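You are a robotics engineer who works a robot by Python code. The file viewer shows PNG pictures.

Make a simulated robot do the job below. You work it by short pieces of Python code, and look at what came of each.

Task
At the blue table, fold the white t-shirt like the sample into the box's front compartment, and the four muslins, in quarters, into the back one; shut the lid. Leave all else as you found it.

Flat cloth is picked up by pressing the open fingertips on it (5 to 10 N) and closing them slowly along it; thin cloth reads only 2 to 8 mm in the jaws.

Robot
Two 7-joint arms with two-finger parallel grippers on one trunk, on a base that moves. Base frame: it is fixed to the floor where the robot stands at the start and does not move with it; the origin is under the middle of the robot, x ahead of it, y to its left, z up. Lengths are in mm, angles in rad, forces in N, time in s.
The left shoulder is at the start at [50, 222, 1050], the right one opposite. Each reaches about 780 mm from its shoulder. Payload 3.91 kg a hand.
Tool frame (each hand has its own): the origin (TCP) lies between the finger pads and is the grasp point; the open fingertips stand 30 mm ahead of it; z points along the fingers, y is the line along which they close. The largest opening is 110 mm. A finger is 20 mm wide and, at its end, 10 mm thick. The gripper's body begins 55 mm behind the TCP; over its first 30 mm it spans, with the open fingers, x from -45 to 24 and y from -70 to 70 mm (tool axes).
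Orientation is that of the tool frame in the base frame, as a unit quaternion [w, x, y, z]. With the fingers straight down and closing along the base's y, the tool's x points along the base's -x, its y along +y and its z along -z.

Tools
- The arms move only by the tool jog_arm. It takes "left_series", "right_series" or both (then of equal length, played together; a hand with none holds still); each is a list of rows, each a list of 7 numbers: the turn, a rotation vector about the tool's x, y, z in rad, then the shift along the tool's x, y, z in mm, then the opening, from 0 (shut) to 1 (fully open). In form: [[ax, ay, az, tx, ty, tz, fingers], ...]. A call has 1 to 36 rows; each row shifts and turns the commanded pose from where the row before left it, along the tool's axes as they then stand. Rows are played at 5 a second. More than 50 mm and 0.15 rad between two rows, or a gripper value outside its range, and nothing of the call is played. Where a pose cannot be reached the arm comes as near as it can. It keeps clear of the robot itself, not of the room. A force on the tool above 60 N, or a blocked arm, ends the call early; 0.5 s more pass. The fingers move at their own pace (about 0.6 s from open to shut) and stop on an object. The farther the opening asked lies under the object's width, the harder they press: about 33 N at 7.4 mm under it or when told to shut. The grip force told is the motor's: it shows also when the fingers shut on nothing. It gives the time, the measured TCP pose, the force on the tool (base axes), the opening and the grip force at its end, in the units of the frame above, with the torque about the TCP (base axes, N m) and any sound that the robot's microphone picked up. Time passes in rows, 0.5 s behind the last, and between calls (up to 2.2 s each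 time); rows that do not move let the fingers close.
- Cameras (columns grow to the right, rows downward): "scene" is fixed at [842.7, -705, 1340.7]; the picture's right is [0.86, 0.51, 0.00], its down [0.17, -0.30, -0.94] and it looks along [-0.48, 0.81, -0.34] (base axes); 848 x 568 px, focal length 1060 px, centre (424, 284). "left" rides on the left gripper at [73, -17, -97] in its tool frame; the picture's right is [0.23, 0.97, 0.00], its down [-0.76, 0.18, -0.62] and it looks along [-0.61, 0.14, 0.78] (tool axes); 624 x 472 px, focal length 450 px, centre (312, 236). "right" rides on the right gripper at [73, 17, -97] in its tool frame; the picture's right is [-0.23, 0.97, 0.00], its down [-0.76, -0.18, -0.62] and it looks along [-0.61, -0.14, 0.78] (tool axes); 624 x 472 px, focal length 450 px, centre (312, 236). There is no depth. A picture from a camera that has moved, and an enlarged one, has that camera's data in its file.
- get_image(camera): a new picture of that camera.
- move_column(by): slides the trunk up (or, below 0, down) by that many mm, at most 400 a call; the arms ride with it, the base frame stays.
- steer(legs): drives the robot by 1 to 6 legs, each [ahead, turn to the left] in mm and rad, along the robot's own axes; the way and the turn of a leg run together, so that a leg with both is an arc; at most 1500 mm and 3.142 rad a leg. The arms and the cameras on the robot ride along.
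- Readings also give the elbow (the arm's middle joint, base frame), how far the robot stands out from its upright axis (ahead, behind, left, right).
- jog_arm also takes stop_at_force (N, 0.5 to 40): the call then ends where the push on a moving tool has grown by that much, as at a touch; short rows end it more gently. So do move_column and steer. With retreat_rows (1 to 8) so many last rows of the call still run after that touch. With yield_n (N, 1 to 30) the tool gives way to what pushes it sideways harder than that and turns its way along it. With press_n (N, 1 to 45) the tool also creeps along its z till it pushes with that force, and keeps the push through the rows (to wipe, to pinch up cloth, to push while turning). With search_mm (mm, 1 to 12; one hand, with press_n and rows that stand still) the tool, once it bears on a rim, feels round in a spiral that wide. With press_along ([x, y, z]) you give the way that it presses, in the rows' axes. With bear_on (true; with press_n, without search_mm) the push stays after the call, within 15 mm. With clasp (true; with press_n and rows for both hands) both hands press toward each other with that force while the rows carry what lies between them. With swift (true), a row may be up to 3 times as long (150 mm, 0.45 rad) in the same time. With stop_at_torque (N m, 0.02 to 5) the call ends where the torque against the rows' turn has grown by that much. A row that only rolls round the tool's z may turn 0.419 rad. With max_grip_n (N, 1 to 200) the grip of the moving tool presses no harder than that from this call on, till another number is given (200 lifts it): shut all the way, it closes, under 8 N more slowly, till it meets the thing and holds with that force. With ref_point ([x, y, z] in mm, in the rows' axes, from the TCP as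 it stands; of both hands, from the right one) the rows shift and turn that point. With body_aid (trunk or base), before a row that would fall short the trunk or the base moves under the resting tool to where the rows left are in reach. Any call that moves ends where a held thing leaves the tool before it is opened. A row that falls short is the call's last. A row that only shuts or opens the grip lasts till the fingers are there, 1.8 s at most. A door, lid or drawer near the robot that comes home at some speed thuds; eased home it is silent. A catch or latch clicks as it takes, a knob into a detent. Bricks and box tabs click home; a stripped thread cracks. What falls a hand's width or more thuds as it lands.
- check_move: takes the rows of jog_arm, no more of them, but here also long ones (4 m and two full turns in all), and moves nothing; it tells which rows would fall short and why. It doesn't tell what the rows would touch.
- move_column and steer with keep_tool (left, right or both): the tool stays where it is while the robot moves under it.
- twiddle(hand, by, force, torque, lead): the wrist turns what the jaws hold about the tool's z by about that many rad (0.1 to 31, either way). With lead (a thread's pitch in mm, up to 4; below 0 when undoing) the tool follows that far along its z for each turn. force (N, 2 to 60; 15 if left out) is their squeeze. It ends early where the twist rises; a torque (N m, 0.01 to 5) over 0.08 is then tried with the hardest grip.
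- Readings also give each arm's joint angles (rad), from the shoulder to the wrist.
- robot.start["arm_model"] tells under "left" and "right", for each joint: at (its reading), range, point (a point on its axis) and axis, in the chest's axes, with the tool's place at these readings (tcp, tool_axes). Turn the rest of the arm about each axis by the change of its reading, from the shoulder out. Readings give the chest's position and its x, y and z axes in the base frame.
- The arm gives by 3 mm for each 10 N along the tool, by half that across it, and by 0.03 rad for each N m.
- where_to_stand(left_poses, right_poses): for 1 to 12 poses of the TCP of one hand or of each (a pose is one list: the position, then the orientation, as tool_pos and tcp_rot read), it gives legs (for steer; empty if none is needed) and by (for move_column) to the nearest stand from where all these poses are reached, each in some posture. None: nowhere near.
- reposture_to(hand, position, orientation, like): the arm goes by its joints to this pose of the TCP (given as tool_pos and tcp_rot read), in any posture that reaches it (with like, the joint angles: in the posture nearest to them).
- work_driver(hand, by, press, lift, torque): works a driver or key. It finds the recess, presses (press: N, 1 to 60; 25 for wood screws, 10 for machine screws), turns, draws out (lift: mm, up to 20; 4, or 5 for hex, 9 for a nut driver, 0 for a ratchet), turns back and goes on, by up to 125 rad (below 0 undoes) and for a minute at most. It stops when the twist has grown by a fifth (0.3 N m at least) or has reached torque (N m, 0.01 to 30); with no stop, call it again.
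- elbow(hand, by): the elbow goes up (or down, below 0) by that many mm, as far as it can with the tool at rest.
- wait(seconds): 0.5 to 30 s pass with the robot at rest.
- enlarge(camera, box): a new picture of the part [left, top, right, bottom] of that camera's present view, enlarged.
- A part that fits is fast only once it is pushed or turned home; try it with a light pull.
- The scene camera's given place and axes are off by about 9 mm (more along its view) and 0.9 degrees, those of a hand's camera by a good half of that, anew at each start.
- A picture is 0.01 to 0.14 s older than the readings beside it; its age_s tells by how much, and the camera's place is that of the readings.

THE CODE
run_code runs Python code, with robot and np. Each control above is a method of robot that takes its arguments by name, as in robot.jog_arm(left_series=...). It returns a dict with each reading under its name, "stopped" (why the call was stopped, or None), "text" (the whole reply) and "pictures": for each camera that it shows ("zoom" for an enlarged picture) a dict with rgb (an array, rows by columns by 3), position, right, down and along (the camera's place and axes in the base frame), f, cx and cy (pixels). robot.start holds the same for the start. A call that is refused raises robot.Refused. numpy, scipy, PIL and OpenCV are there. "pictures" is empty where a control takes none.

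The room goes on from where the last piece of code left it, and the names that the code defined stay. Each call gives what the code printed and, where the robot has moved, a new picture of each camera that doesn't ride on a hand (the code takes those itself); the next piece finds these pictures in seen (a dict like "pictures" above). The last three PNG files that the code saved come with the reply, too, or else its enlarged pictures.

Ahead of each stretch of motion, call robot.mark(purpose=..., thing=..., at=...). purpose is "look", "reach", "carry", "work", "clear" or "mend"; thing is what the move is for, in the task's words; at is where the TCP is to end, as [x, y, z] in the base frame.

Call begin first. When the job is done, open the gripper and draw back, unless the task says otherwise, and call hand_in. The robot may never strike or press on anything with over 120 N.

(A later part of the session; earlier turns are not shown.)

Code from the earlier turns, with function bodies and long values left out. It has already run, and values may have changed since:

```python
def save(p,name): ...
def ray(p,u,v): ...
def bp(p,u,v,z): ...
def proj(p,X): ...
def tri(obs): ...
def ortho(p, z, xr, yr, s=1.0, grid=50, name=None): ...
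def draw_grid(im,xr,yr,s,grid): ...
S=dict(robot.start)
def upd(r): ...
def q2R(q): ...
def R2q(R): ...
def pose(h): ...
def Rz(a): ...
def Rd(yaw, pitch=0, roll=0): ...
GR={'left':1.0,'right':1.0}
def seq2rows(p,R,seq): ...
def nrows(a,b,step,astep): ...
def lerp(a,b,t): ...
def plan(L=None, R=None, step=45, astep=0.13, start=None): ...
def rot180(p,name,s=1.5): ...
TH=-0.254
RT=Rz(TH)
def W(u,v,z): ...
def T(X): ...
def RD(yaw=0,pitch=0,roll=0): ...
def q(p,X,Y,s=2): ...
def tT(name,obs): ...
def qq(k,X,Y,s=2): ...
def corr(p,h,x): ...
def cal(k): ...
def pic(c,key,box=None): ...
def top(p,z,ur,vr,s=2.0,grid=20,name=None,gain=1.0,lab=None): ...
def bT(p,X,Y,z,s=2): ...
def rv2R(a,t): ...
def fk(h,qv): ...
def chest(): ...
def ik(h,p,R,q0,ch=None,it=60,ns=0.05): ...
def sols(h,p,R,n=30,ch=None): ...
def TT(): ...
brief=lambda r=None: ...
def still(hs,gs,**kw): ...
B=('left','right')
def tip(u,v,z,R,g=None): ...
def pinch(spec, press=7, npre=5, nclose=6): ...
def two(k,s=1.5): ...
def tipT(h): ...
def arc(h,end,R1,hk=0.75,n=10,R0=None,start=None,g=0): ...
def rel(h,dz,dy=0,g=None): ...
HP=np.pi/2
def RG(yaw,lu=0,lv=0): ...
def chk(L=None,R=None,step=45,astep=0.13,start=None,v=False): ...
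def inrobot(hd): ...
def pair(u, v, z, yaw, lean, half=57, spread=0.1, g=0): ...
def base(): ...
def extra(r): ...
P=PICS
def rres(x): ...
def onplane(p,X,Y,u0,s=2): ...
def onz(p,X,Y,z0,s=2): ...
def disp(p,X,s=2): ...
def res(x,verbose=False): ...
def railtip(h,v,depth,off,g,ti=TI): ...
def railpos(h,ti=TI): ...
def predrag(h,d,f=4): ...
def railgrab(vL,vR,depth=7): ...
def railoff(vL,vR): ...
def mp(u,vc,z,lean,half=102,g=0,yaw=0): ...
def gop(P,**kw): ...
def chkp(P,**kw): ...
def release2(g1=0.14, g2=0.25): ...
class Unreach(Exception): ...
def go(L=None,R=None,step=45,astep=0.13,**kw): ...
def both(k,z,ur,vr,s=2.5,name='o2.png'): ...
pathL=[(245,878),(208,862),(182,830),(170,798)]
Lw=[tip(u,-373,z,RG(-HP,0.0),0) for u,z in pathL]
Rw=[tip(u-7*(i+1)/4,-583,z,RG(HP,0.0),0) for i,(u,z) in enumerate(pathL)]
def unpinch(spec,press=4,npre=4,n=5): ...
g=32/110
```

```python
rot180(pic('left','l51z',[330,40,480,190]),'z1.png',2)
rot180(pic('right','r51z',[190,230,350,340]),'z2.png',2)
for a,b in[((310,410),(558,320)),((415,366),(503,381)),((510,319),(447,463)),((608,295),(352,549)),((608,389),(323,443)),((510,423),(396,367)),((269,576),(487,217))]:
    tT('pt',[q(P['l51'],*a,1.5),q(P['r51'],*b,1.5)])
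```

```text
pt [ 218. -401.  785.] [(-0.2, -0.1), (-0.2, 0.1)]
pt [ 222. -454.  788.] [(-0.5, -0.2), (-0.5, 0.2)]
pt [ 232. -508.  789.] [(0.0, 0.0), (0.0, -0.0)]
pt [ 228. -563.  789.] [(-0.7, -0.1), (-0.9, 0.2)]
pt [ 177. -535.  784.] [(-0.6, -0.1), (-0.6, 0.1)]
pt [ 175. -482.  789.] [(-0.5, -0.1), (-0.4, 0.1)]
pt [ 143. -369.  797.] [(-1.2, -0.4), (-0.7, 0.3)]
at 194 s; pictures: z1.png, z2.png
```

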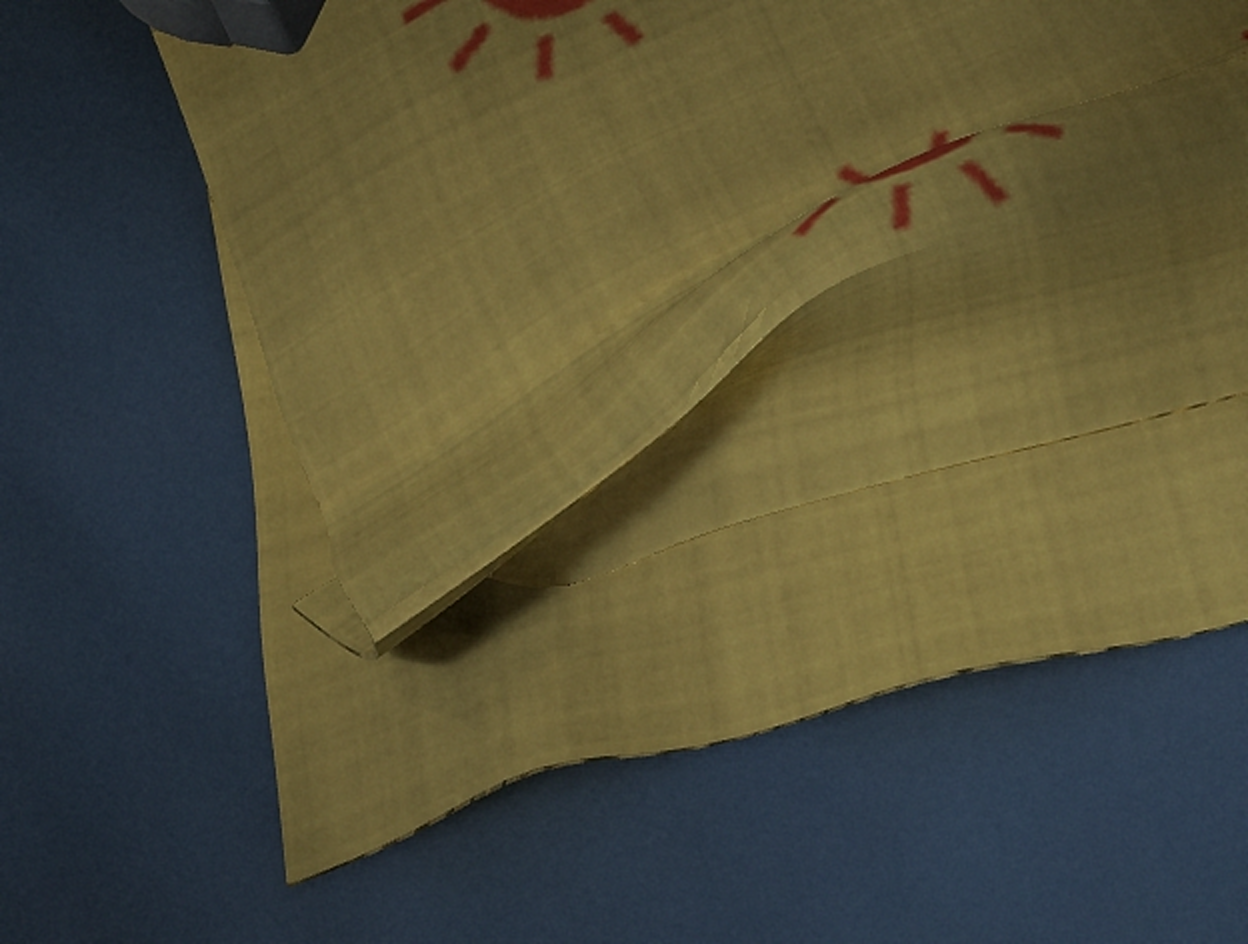

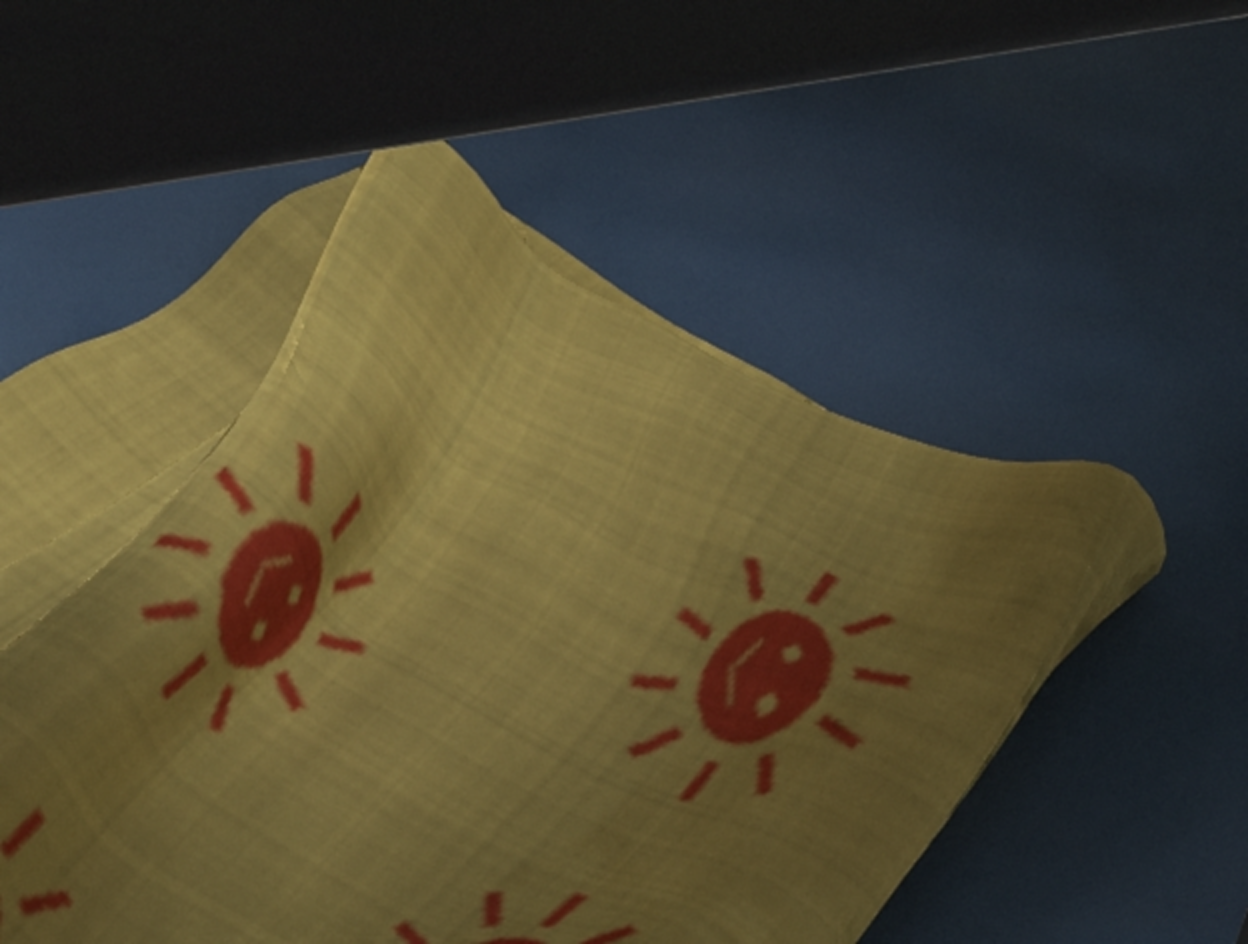

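```python
RL=RG(-HP,0.0);g=36/110
robot.mark(purpose='work',thing='yellow muslin',at=list(W(160,-417,812)))
go([tip(171,-417,830,RL,g),tip(171,-417,787,RL,g)],[tip(300,-600,930,RG(2.5),0.8),tip(300,-600,930,RG(2.5),0.8)],step=[40,20],quiet=True)
rows=[[0,0,0,0,0,0,g]]*5+[[0,0,0,0,-2.5,0,(36+5*(i+1))/110] for i in range(5)]
r=upd(robot.jog_arm(left_series=rows,press_n=4));extra(r);GR['left']=rows[-1][6];TT();two('52')
```

```text
left T [ 158.8 -417.5  811.8] tip [ 158.8 -417.6  781.8] F [ 2.4 -0.1  4.8] open 61.4 gf 0.0 elb [ 167. -143. 1091.]
right T [ 299.8 -599.7  960.2] tip [ 300.1 -599.7  930.2] F [1.1 2.  0.6] open 88.4 gf 0.0 elb [ 147. -838. 1211.]
t 198.7 chest z 1223.0 stopped None
at 199 s; pictures: scene, r.png, l.png
```

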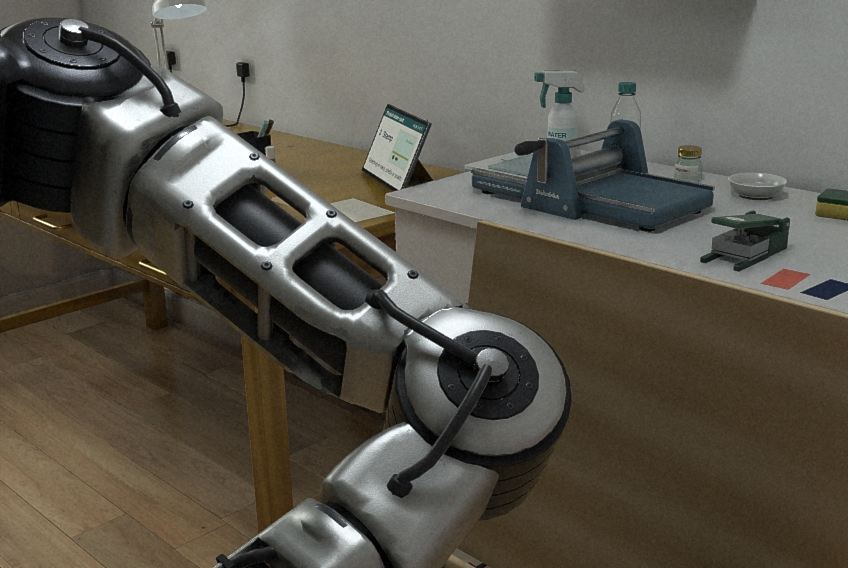

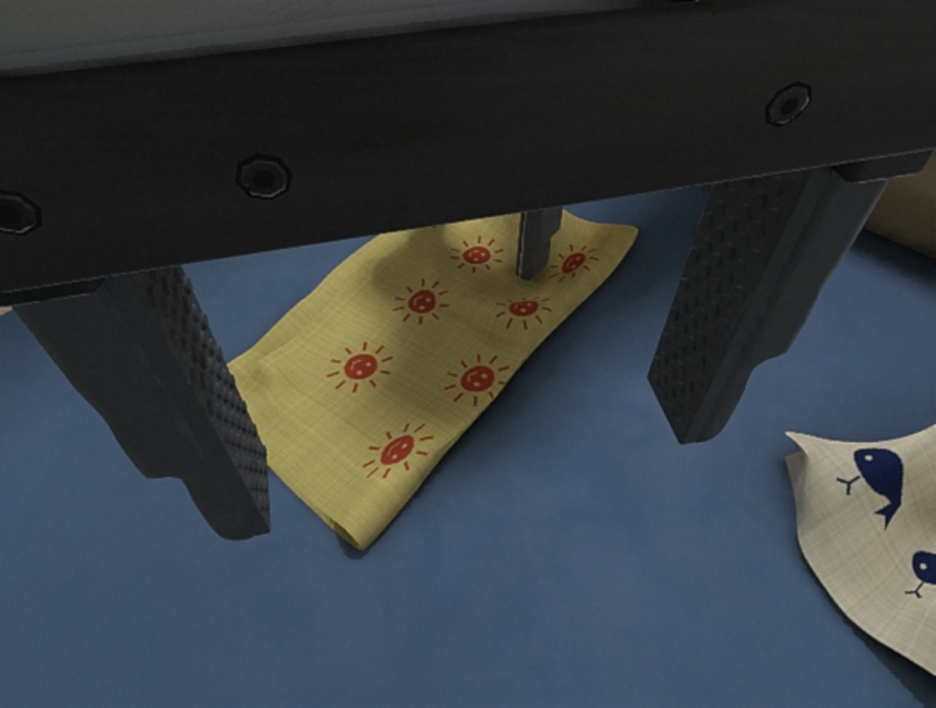

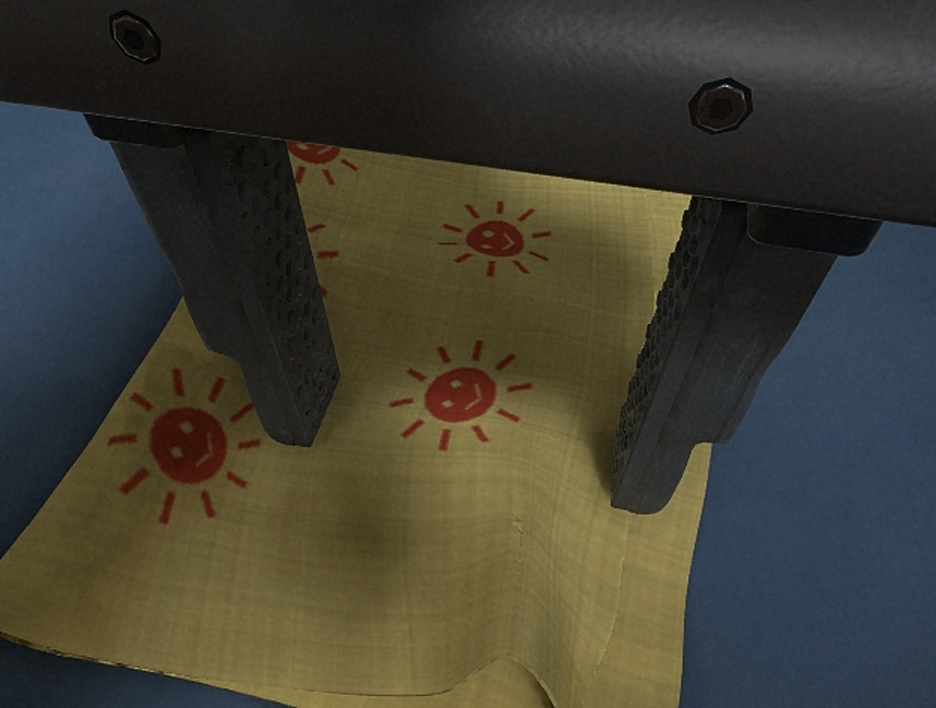

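```python
robot.mark(purpose='reach',thing='yellow muslin',at=list(W(225,-480,812)))
go([tip(158,-417,820,RG(-HP),0.55),tip(110,-465,890,RG(-0.15,0.15),0.7)],[tip(295,-590,925,RG(2.55),0.8),tip(265,-490,895,RG(np.pi-0.15,-0.15),0.7)],step=[25,35]);two('53')
both('53',783,(80,280),(-620,-340),2.4)
```

```text
left T [ 105.5 -464.6  918. ] tip [ 109.9 -464.5  888.3] F [ 0.   0.  -1.1] open 77.2 gf 0.0 elb [ 166. -193. 1071.]
right T [ 269.3 -489.8  924.5] tip [ 264.8 -489.9  894.8] F [ 0.1 -0.1  1.2] open 77.2 gf 0.0 elb [ 192. -748. 1183.]
t 201.7 chest z 1221.5 stopped None
at 202 s; pictures: scene, r.png, l.png, o2.png
```

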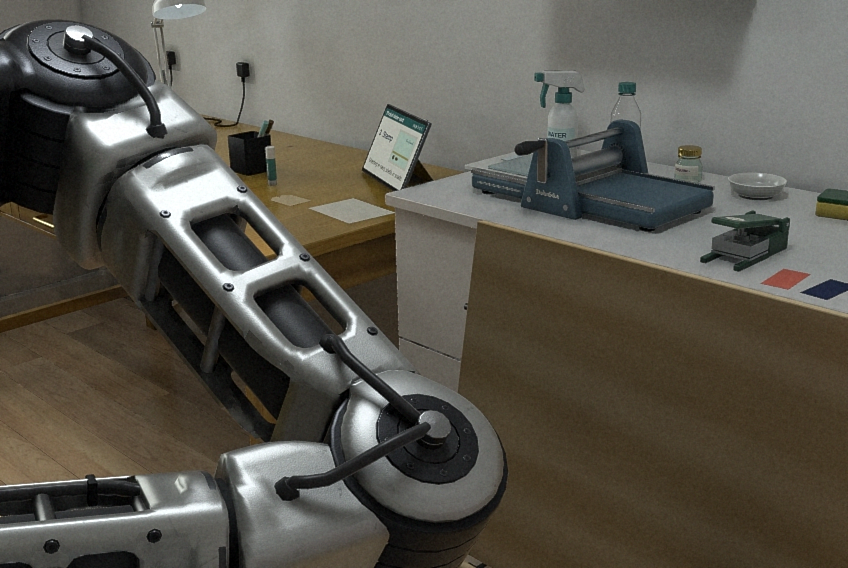

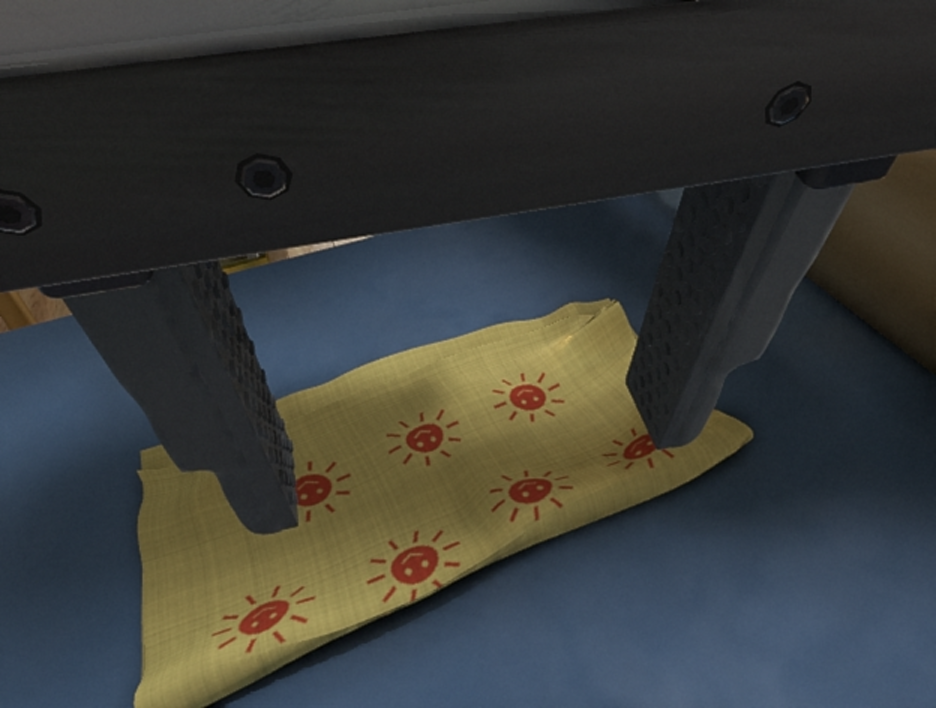

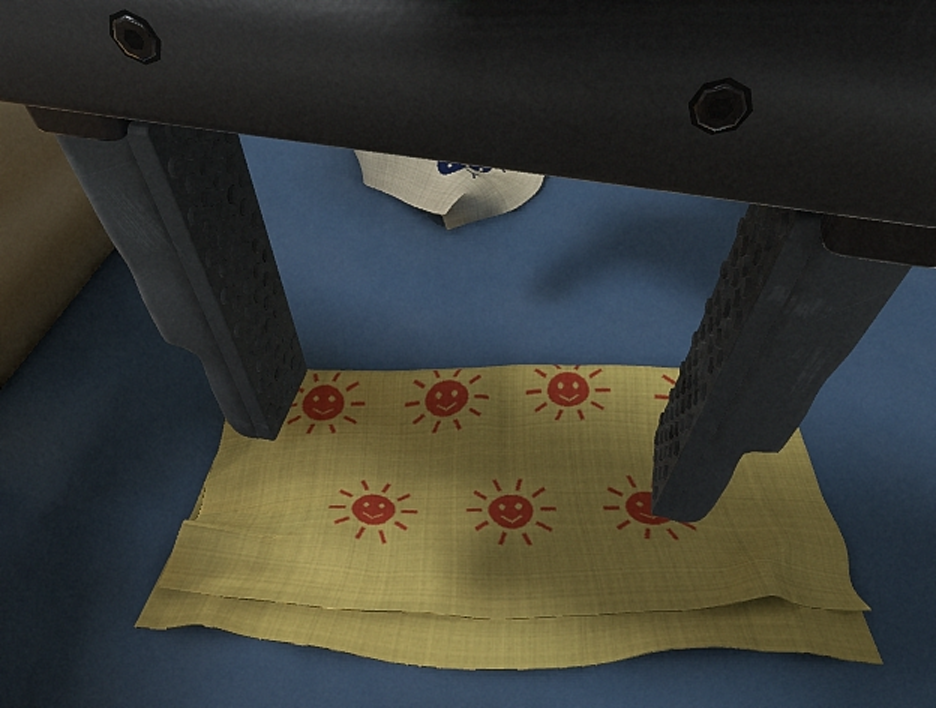

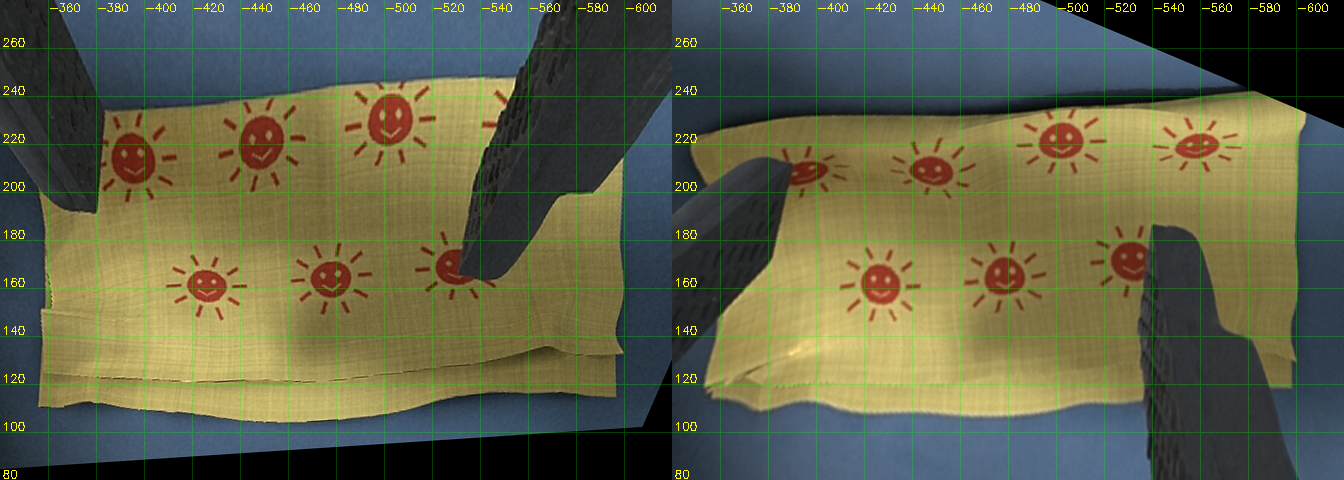

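```python
def midpinch(uL,vL,uR,vR,op=44,zz=790):
    yaw=np.arctan2(vR-vL,uR-uL)
    for sp in(0.04,0.07,0.1,0.13,0.16,0.2):
        RL=RT@Rz(yaw)@RT.T@RG(0,sp);RR=RT@Rz(yaw)@RT.T@RG(np.pi,-sp);g=op/110
        Lw=[tip(uL-4,vL,830,RL,g),tip(uL,vL,zz,RL,g)];Rw=[tip(uR+4,vR,830,RR,g),tip(uR,vR,zz,RR,g)]
        rows,seq=plan(Lw+[tip(uL+1,vL,780,RL,g)],Rw+[tip(uR-1,vR,780,RR,g)],[35,20,20])
        t=robot.check_move(**rows)['text']
        if 'every row' in t: print('spread',sp);return Lw,Rw
    print(t)
Lw,Rw=midpinch(123,-477,224,-478)
```

```text
spread 0.04
at 202 s; pictures: scene
```

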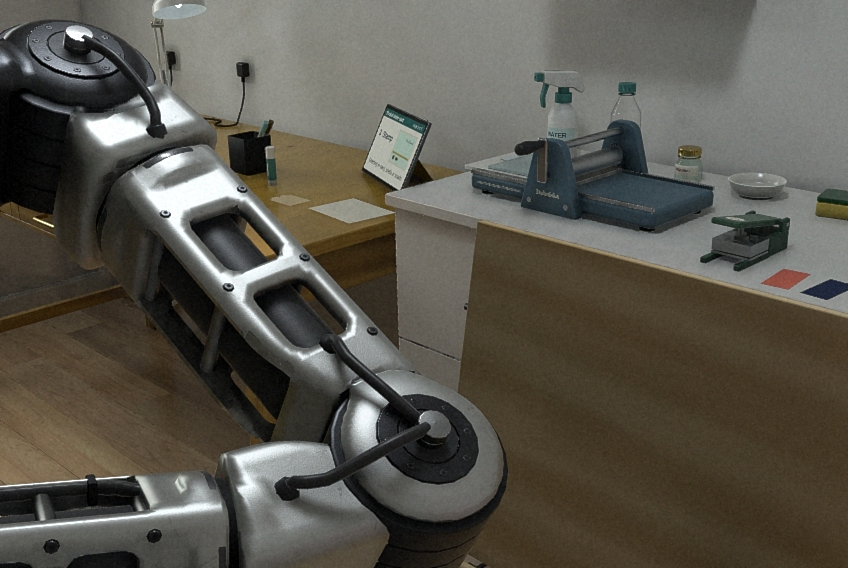

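```python
def midpinch(uL,vL,uR,vR,op=44,zz=790,sp=0.07):
    yaw=np.arctan2(vR-vL,uR-uL)
    RL=RT@Rz(yaw)@RT.T@RG(0,sp);RR=RT@Rz(yaw)@RT.T@RG(np.pi,-sp);g=op/110
    Lw=[tip(uL-4,vL,830,RL,g),tip(uL,vL,zz,RL,g)];Rw=[tip(uR+4,vR,830,RR,g),tip(uR,vR,zz,RR,g)]
    go(Lw,Rw,step=[35,20],quiet=True)
    pinch({'left':(op,0),'right':(op,0)},npre=7,press=7)
midpinch(123,-477,224,-478);two('54')
```

```text
left T [ 121.5 -477.6  811.9] tip [ 123.6 -477.7  782. ] F [-0.9  2.9  9.1] open 2.7 gf 5.1 elb [ 135. -191. 1029.]
right T [ 225.6 -477.4  811.6] tip [ 223.7 -477.5  781.7] F [ 0.2 -0.8  5. ] open 2.3 gf 11.3 elb [ 183. -732. 1125.]
t 211.7 chest z 1222.8 stopped None
at 212 s; pictures: scene, r.png, l.png
```

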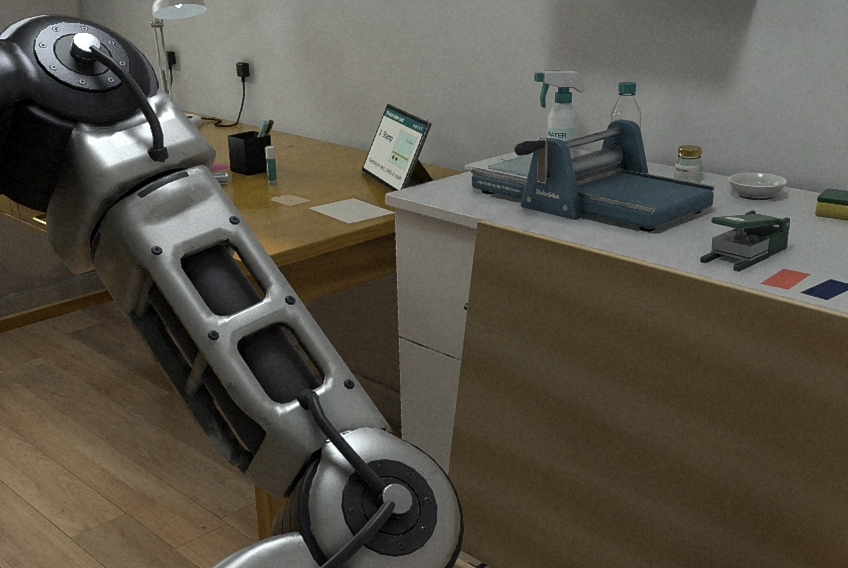

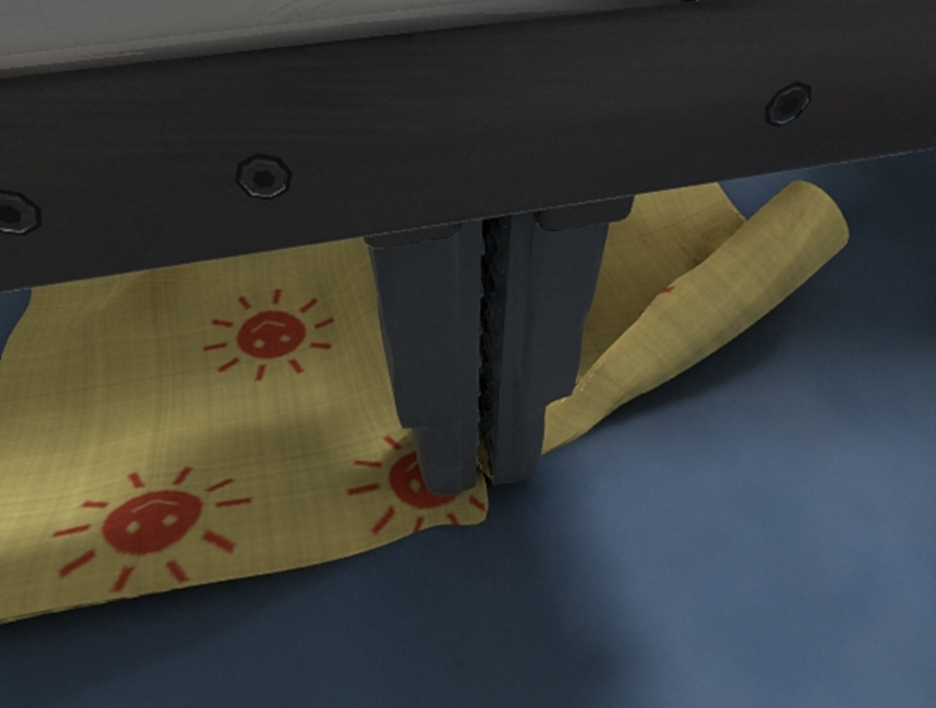

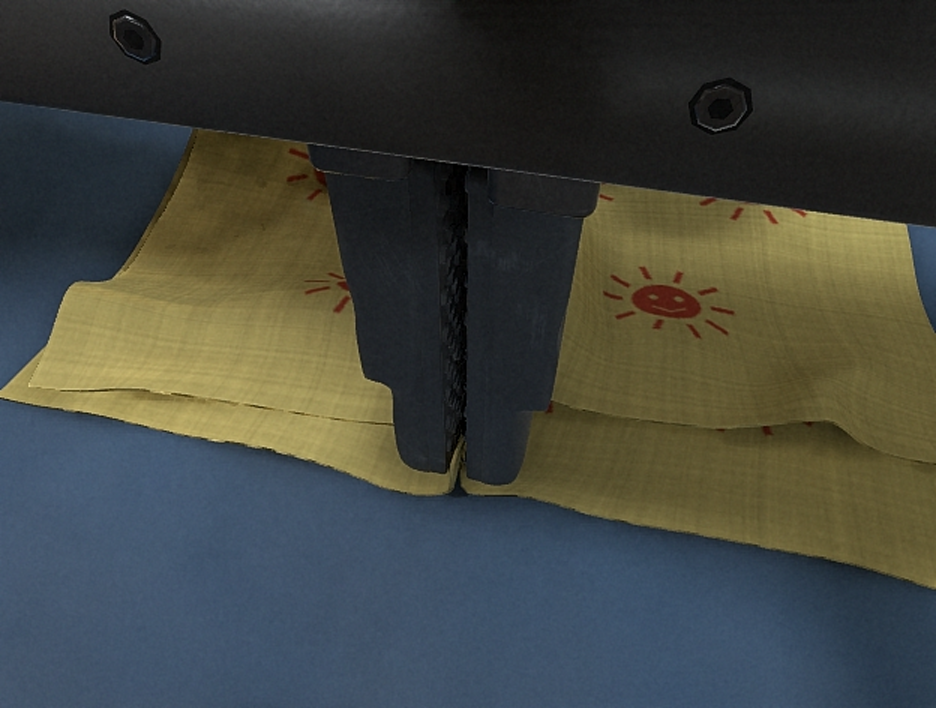

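```python
both('54',783,(80,280),(-620,-340),2.4)
rot180(pic('right','r54z',[200,100,400,250]),'z1.png',1.6)
rot180(pic('left','l54z',[230,110,410,245]),'z2.png',1.6)
```

```text
at 212 s; pictures: o2.png, z1.png, z2.png
```

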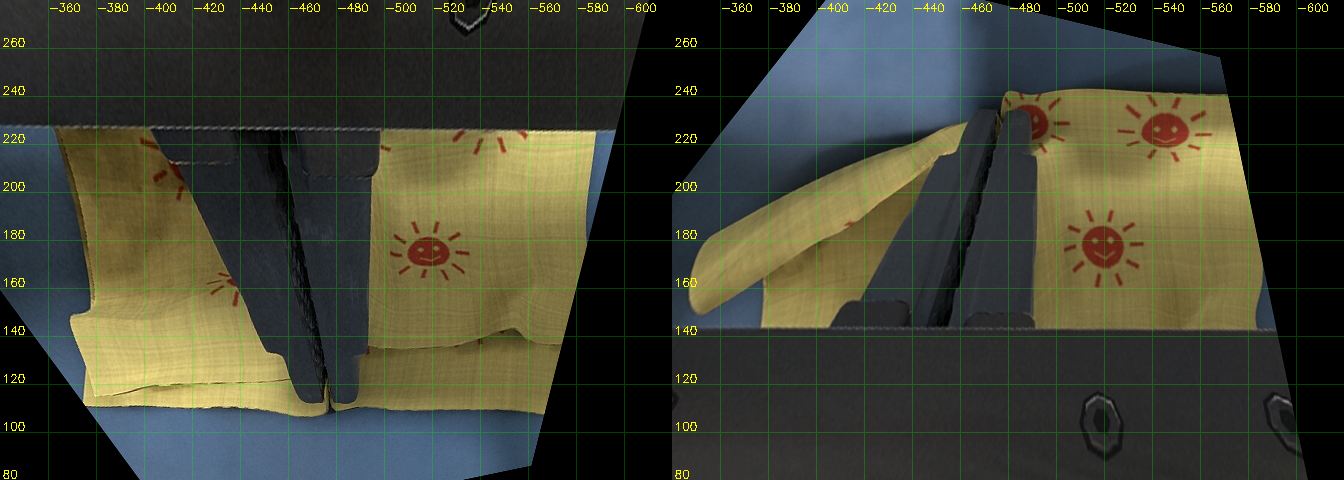

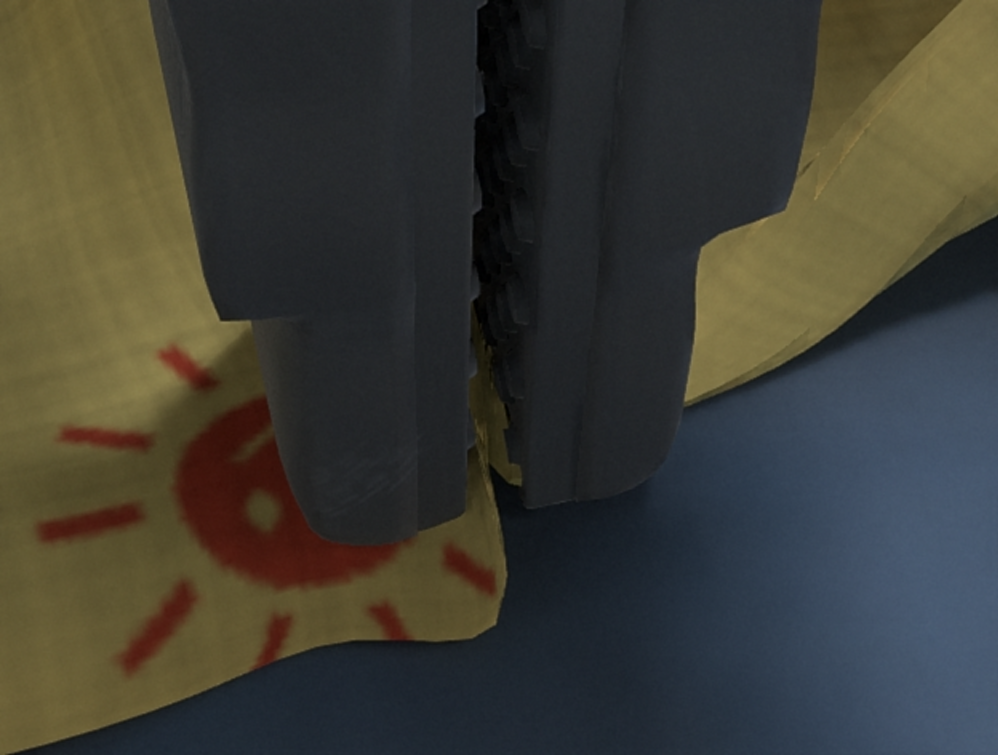

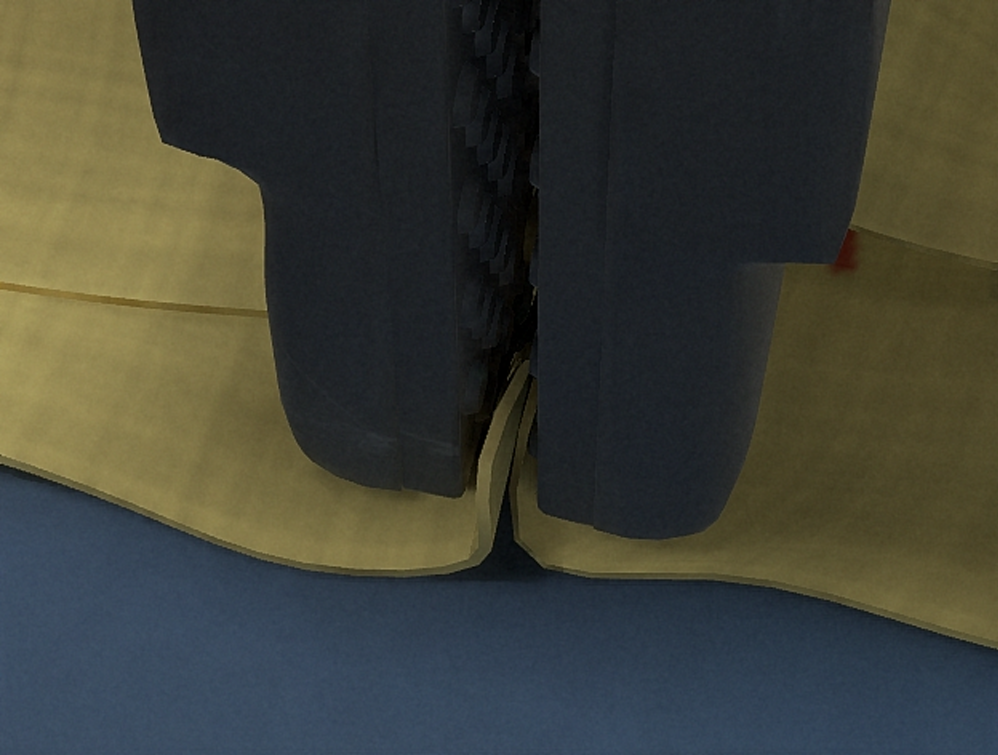

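```python
def ap(u,v,z,lean=0,half=50.5,sp=0.07,g=0):
    # hands one behind the other (left near, right far); lean>0: fingers point left
    return [tip(u-half,v,z,RG(0,sp,lean),g),tip(u+half,v,z,RG(np.pi,-sp,lean),g)]
robot.mark(purpose='carry',thing='yellow muslin',at=list(W(378,-170,840)))
gop([ap(174,-477,820),ap(185,-470,880,half=51.5),ap(215,-450,960,half=52)],step=[15,22,26]);two('55')
```

```text
!! left off by [ 0.84  0.09 -3.13]
!! right off by [ 0.21 -1.82 -2.43]
left T [ 161.7 -449.7  986.8] tip [ 163.9 -449.7  956.9] F [ 2.8 -2.7 -1.3] open 2.6 gf 5.9 elb [ 192. -167. 1139.]
right T [ 269.8 -451.7  987.5] tip [ 267.4 -451.5  957.6] F [-1.7 -2.   1.8] open 2.3 gf 11.6 elb [ 200. -727. 1212.]
t 214.3 chest z 1222.0 stopped None
at 216 s; pictures: scene, r.png, l.png
```

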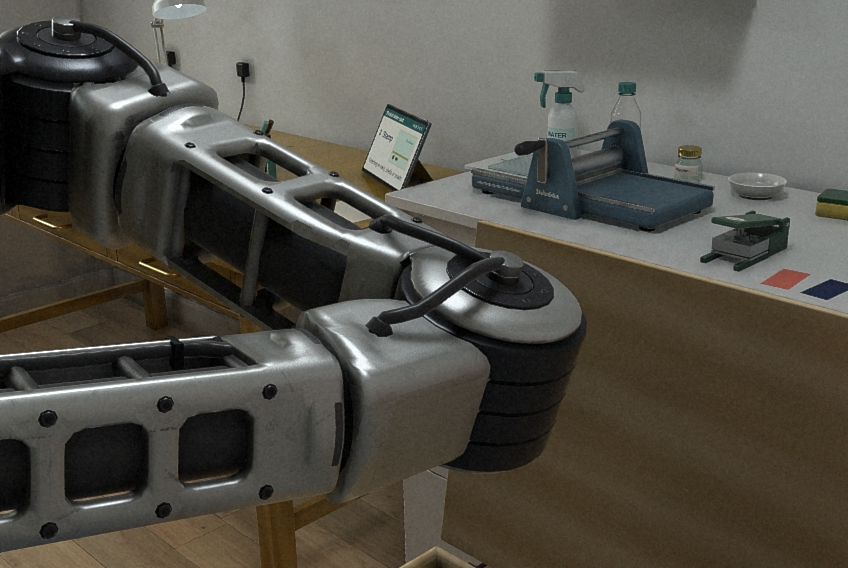

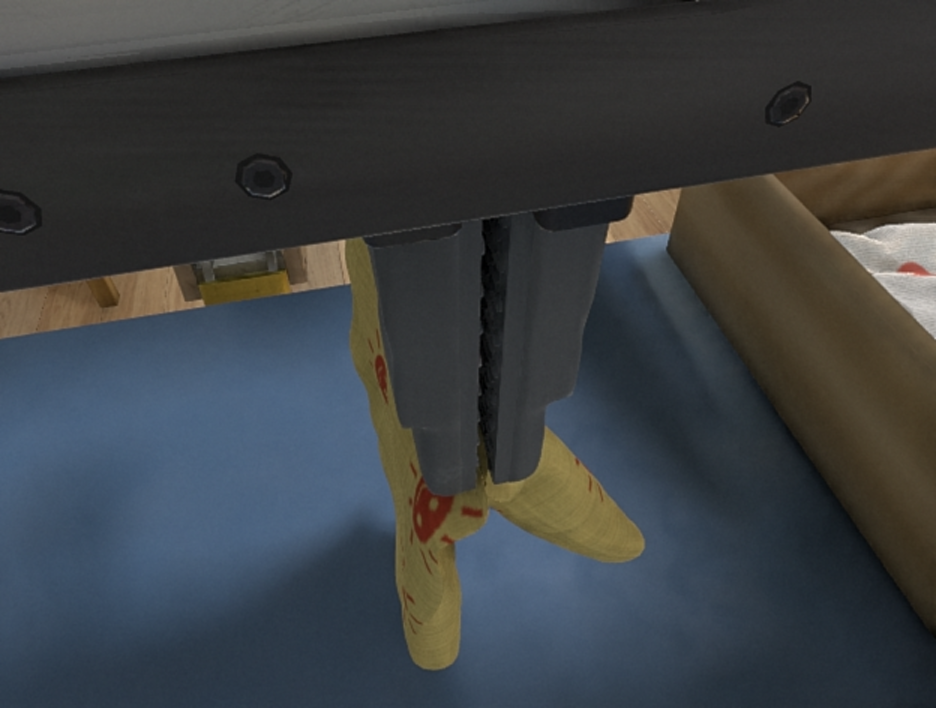

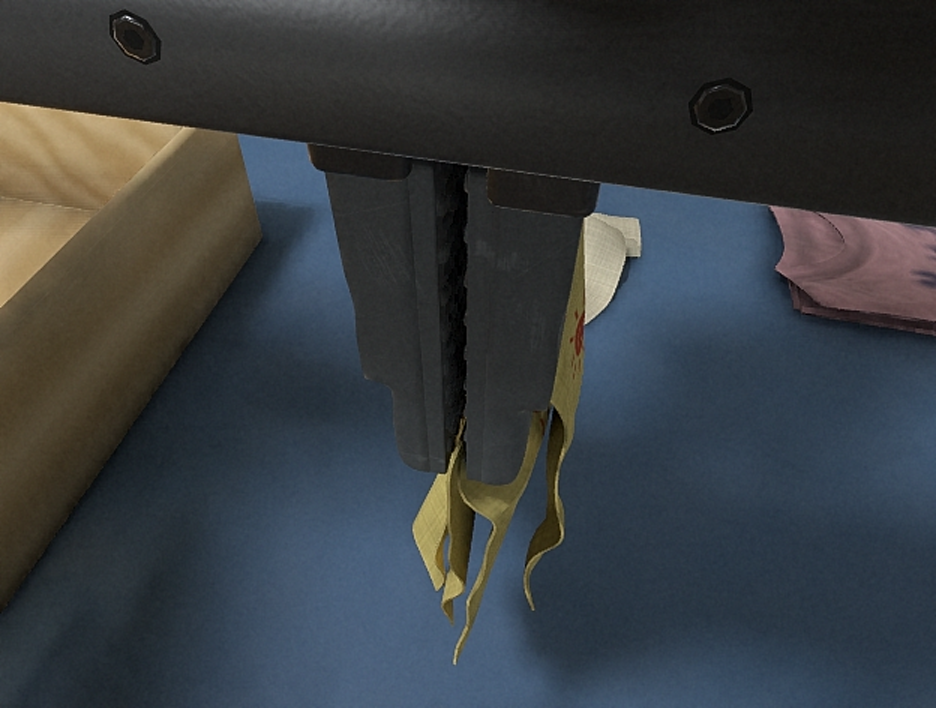

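```python
def simpath(hd,Pp,dz=0,fwd=0):
    c=np.array(S['chest position'])+[0,0,dz];Rc=Rz(TH+hd);c=c+Rc@[fwd,0,0]
    for i,h in enumerate(B):
        qv=np.array(S[h+'_joint angles']);out=[]
        for p in Pp:
            qv,e,a,el=ik(h,p[i][0],p[i][1],qv,(c,Rc),it=50,ns=0.1);out.append((round(e),round(qv[3],2),tuple(int(x) for x in el)))
        print(hd,h,out)
BOXP=lambda z0:[ap(330,-130,1010,0.1),ap(330,-75,950,0.3),ap(330,-72,z0+110,0.3),ap(330,-110,z0+65,0.25),ap(330,-172,z0+22,0.05)]
for hd in(0.7,0.8,0.9): simpath(hd,BOXP(789))
```

```text
0.7 left [(0, 1.13, (-7, -53, 1227)), (0, 1.09, (-8, -53, 1197)), (0, 1.02, (-9, -61, 1160)), (0, 0.97, (-5, -82, 1126)), (0, 0.88, (-6, -107, 1094))]
0.7 right [(0, 0.84, (299, -424, 1220)), (0, 0.71, (282, -405, 1172)), (0, 0.57, (265, -392, 1146)), (0, 0.71, (277, -422, 1119)), (0, 0.73, (279, -436, 1105))]
0.8 left [(0, 0.97, (-15, -80, 1224)), (0, 0.91, (-16, -82, 1191)), (0, 0.83, (-17, -92, 1154)), (0, 0.77, (-14, -115, 1123)), (0, 0.67, (-13, -142, 1098))]
0.8 right [(0, 1.04, (326, -432, 1221)), (0, 0.94, (313, -416, 1171)), (0, 0.84, (301, -407, 1141)), (0, 0.93, (306, -434, 1117)), (0, 0.94, (306, -447, 1105))]
0.9 left [(0, 0.77, (-21, -114, 1222)), (0, 0.7, (-22, -118, 1185)), (0, 0.59, (-20, -134, 1152)), (38, 0.53, (-26, -142, 1124)), (78, 0.44, (-32, -150, 1101))]
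0.9 right [(0, 1.2, (346, -436, 1222)), (0, 1.11, (337, -422, 1173)), (0, 1.03, (326, -415, 1141)), (0, 1.1, (328, -440, 1119)), (0, 1.11, (328, -452, 1108))]
at 216 s; pictures: none, as the robot has not moved
```

```python
gop([ap(275,-480,1012,half=50.5)],step=30,quiet=True)
r=upd(robot.steer(legs=[[0,0.8]]));extra(r);TT();base()
def apy(u,v,z,yaw,lean=0,half=50.5,sp=0.07,g=0):
    Q=RT@Rz(yaw)@RT.T;c,s=np.cos(yaw),np.sin(yaw)
    return [tip(u-half*c,v-half*s,z,Q@RG(0,sp,lean),g),tip(u+half*c,v+half*s,z,Q@RG(np.pi,-sp,lean),g)]
gop([apy(255,-150,1012,0.4,0.05),ap(330,-125,1008,0.1),ap(330,-85,945,0.28)],step=[30,30,25]);two('56')
```

```text
left T [ 144.2 -206.6 1040.9] tip [ 145.5 -205.  1011. ] F [ 0.3  0.7 -0.8] open 2.6 gf 5.4 elb [ -72.  -21. 1188.]
right T [ 217.4 -130.3 1042.7] tip [ 216.1 -131.7 1012.8] F [0.6 1.  0.6] open 2.3 gf 10.9 elb [ 308. -398. 1241.]
t 221.0 chest z 1222.9 stopped None
base [-139. -434.] 0.803 chest [-140. -435. 1223.] [-465.0, 18.0]
left T [277.2 -93.3 974.2] tip [279.3 -85.1 945.4] F [-0.1 -0.5 -1.2] open 2.6 gf 5.4 elb [ -16.  -85. 1188.]
right T [381.9 -93.  973.6] tip [379.9 -84.8 944.8] F [2.  0.5 1.9] open 2.3 gf 11.5 elb [ 320. -422. 1189.]
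t 224.4 chest z 1222.9 stopped None
at 226 s; pictures: scene, r.png, l.png
```

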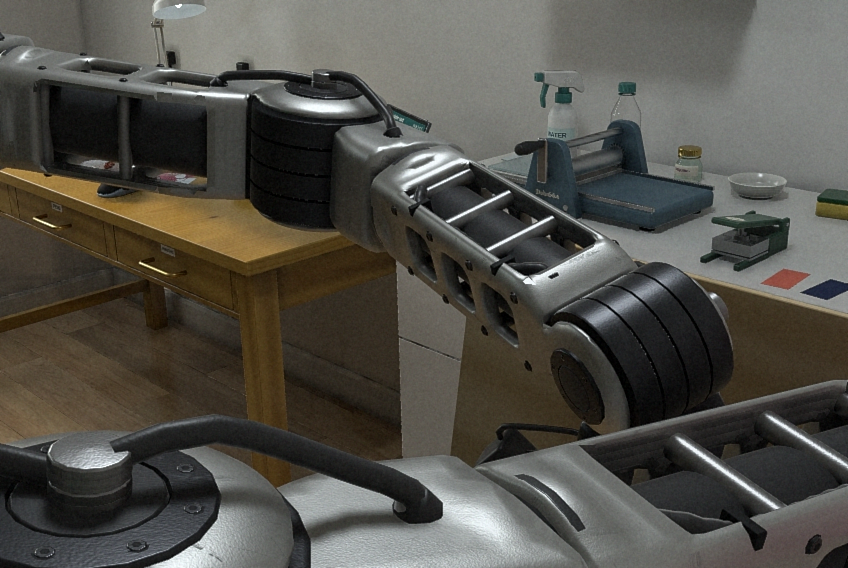

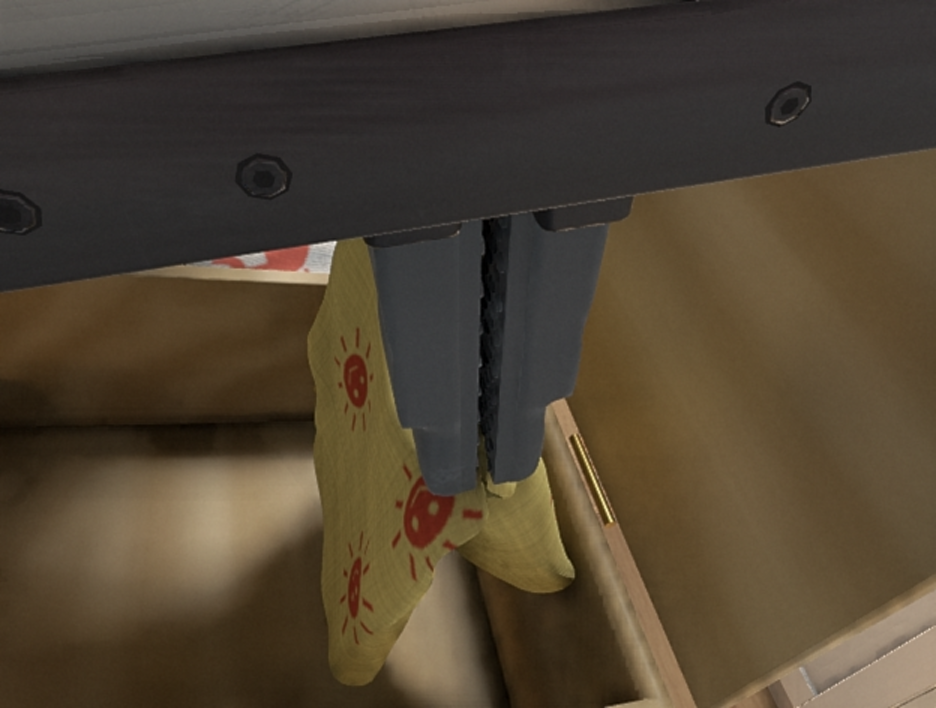

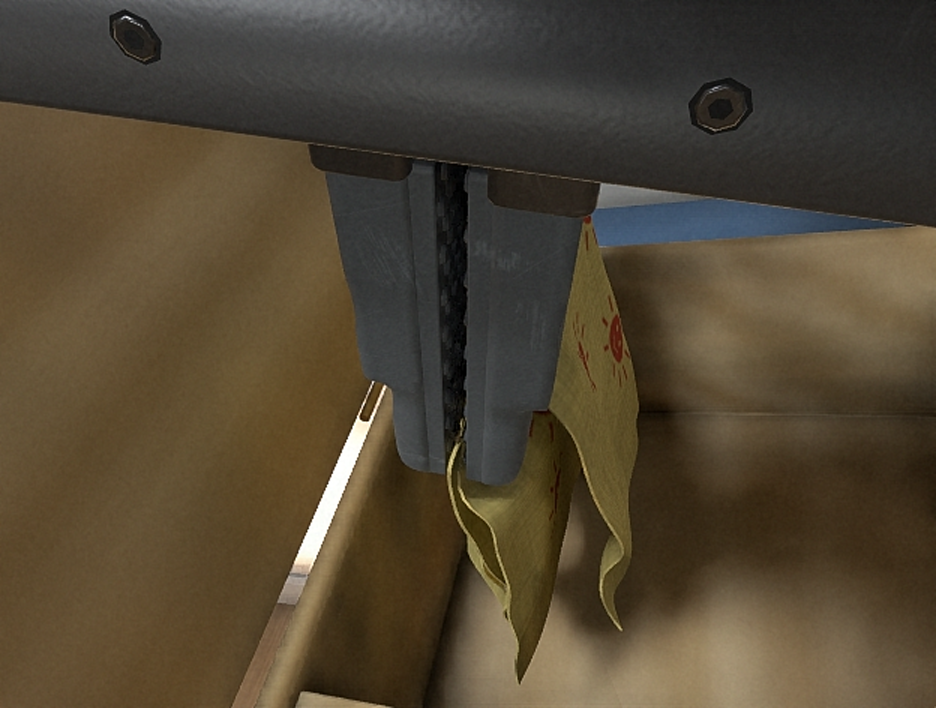

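```python
def boxlay(z0,vend=-170):
    gop([ap(330,-76,z0+120,0.3),ap(330,-88,z0+103,0.3),ap(330,-118,z0+76,0.28),ap(330,vend+17,z0+41,0.2),ap(330,vend,max(z0+17,808),0.08)],step=[20,12,16,16,14])
boxlay(789);two('57')
```

```text
left T [ 277.3 -171.3  837.1] tip [ 279.5 -169.   807.3] F [-1.3  0.1 -0.4] open 2.6 gf 5.6 elb [  -9. -143. 1109.]
right T [ 381.4 -172.3  837.4] tip [ 379.4 -169.9  807.6] F [ 1.6 -0.   2.1] open 2.3 gf 11.0 elb [ 317. -445. 1134.]
t 228.7 chest z 1223.3 stopped None
at 229 s; pictures: scene, r.png, l.png
```

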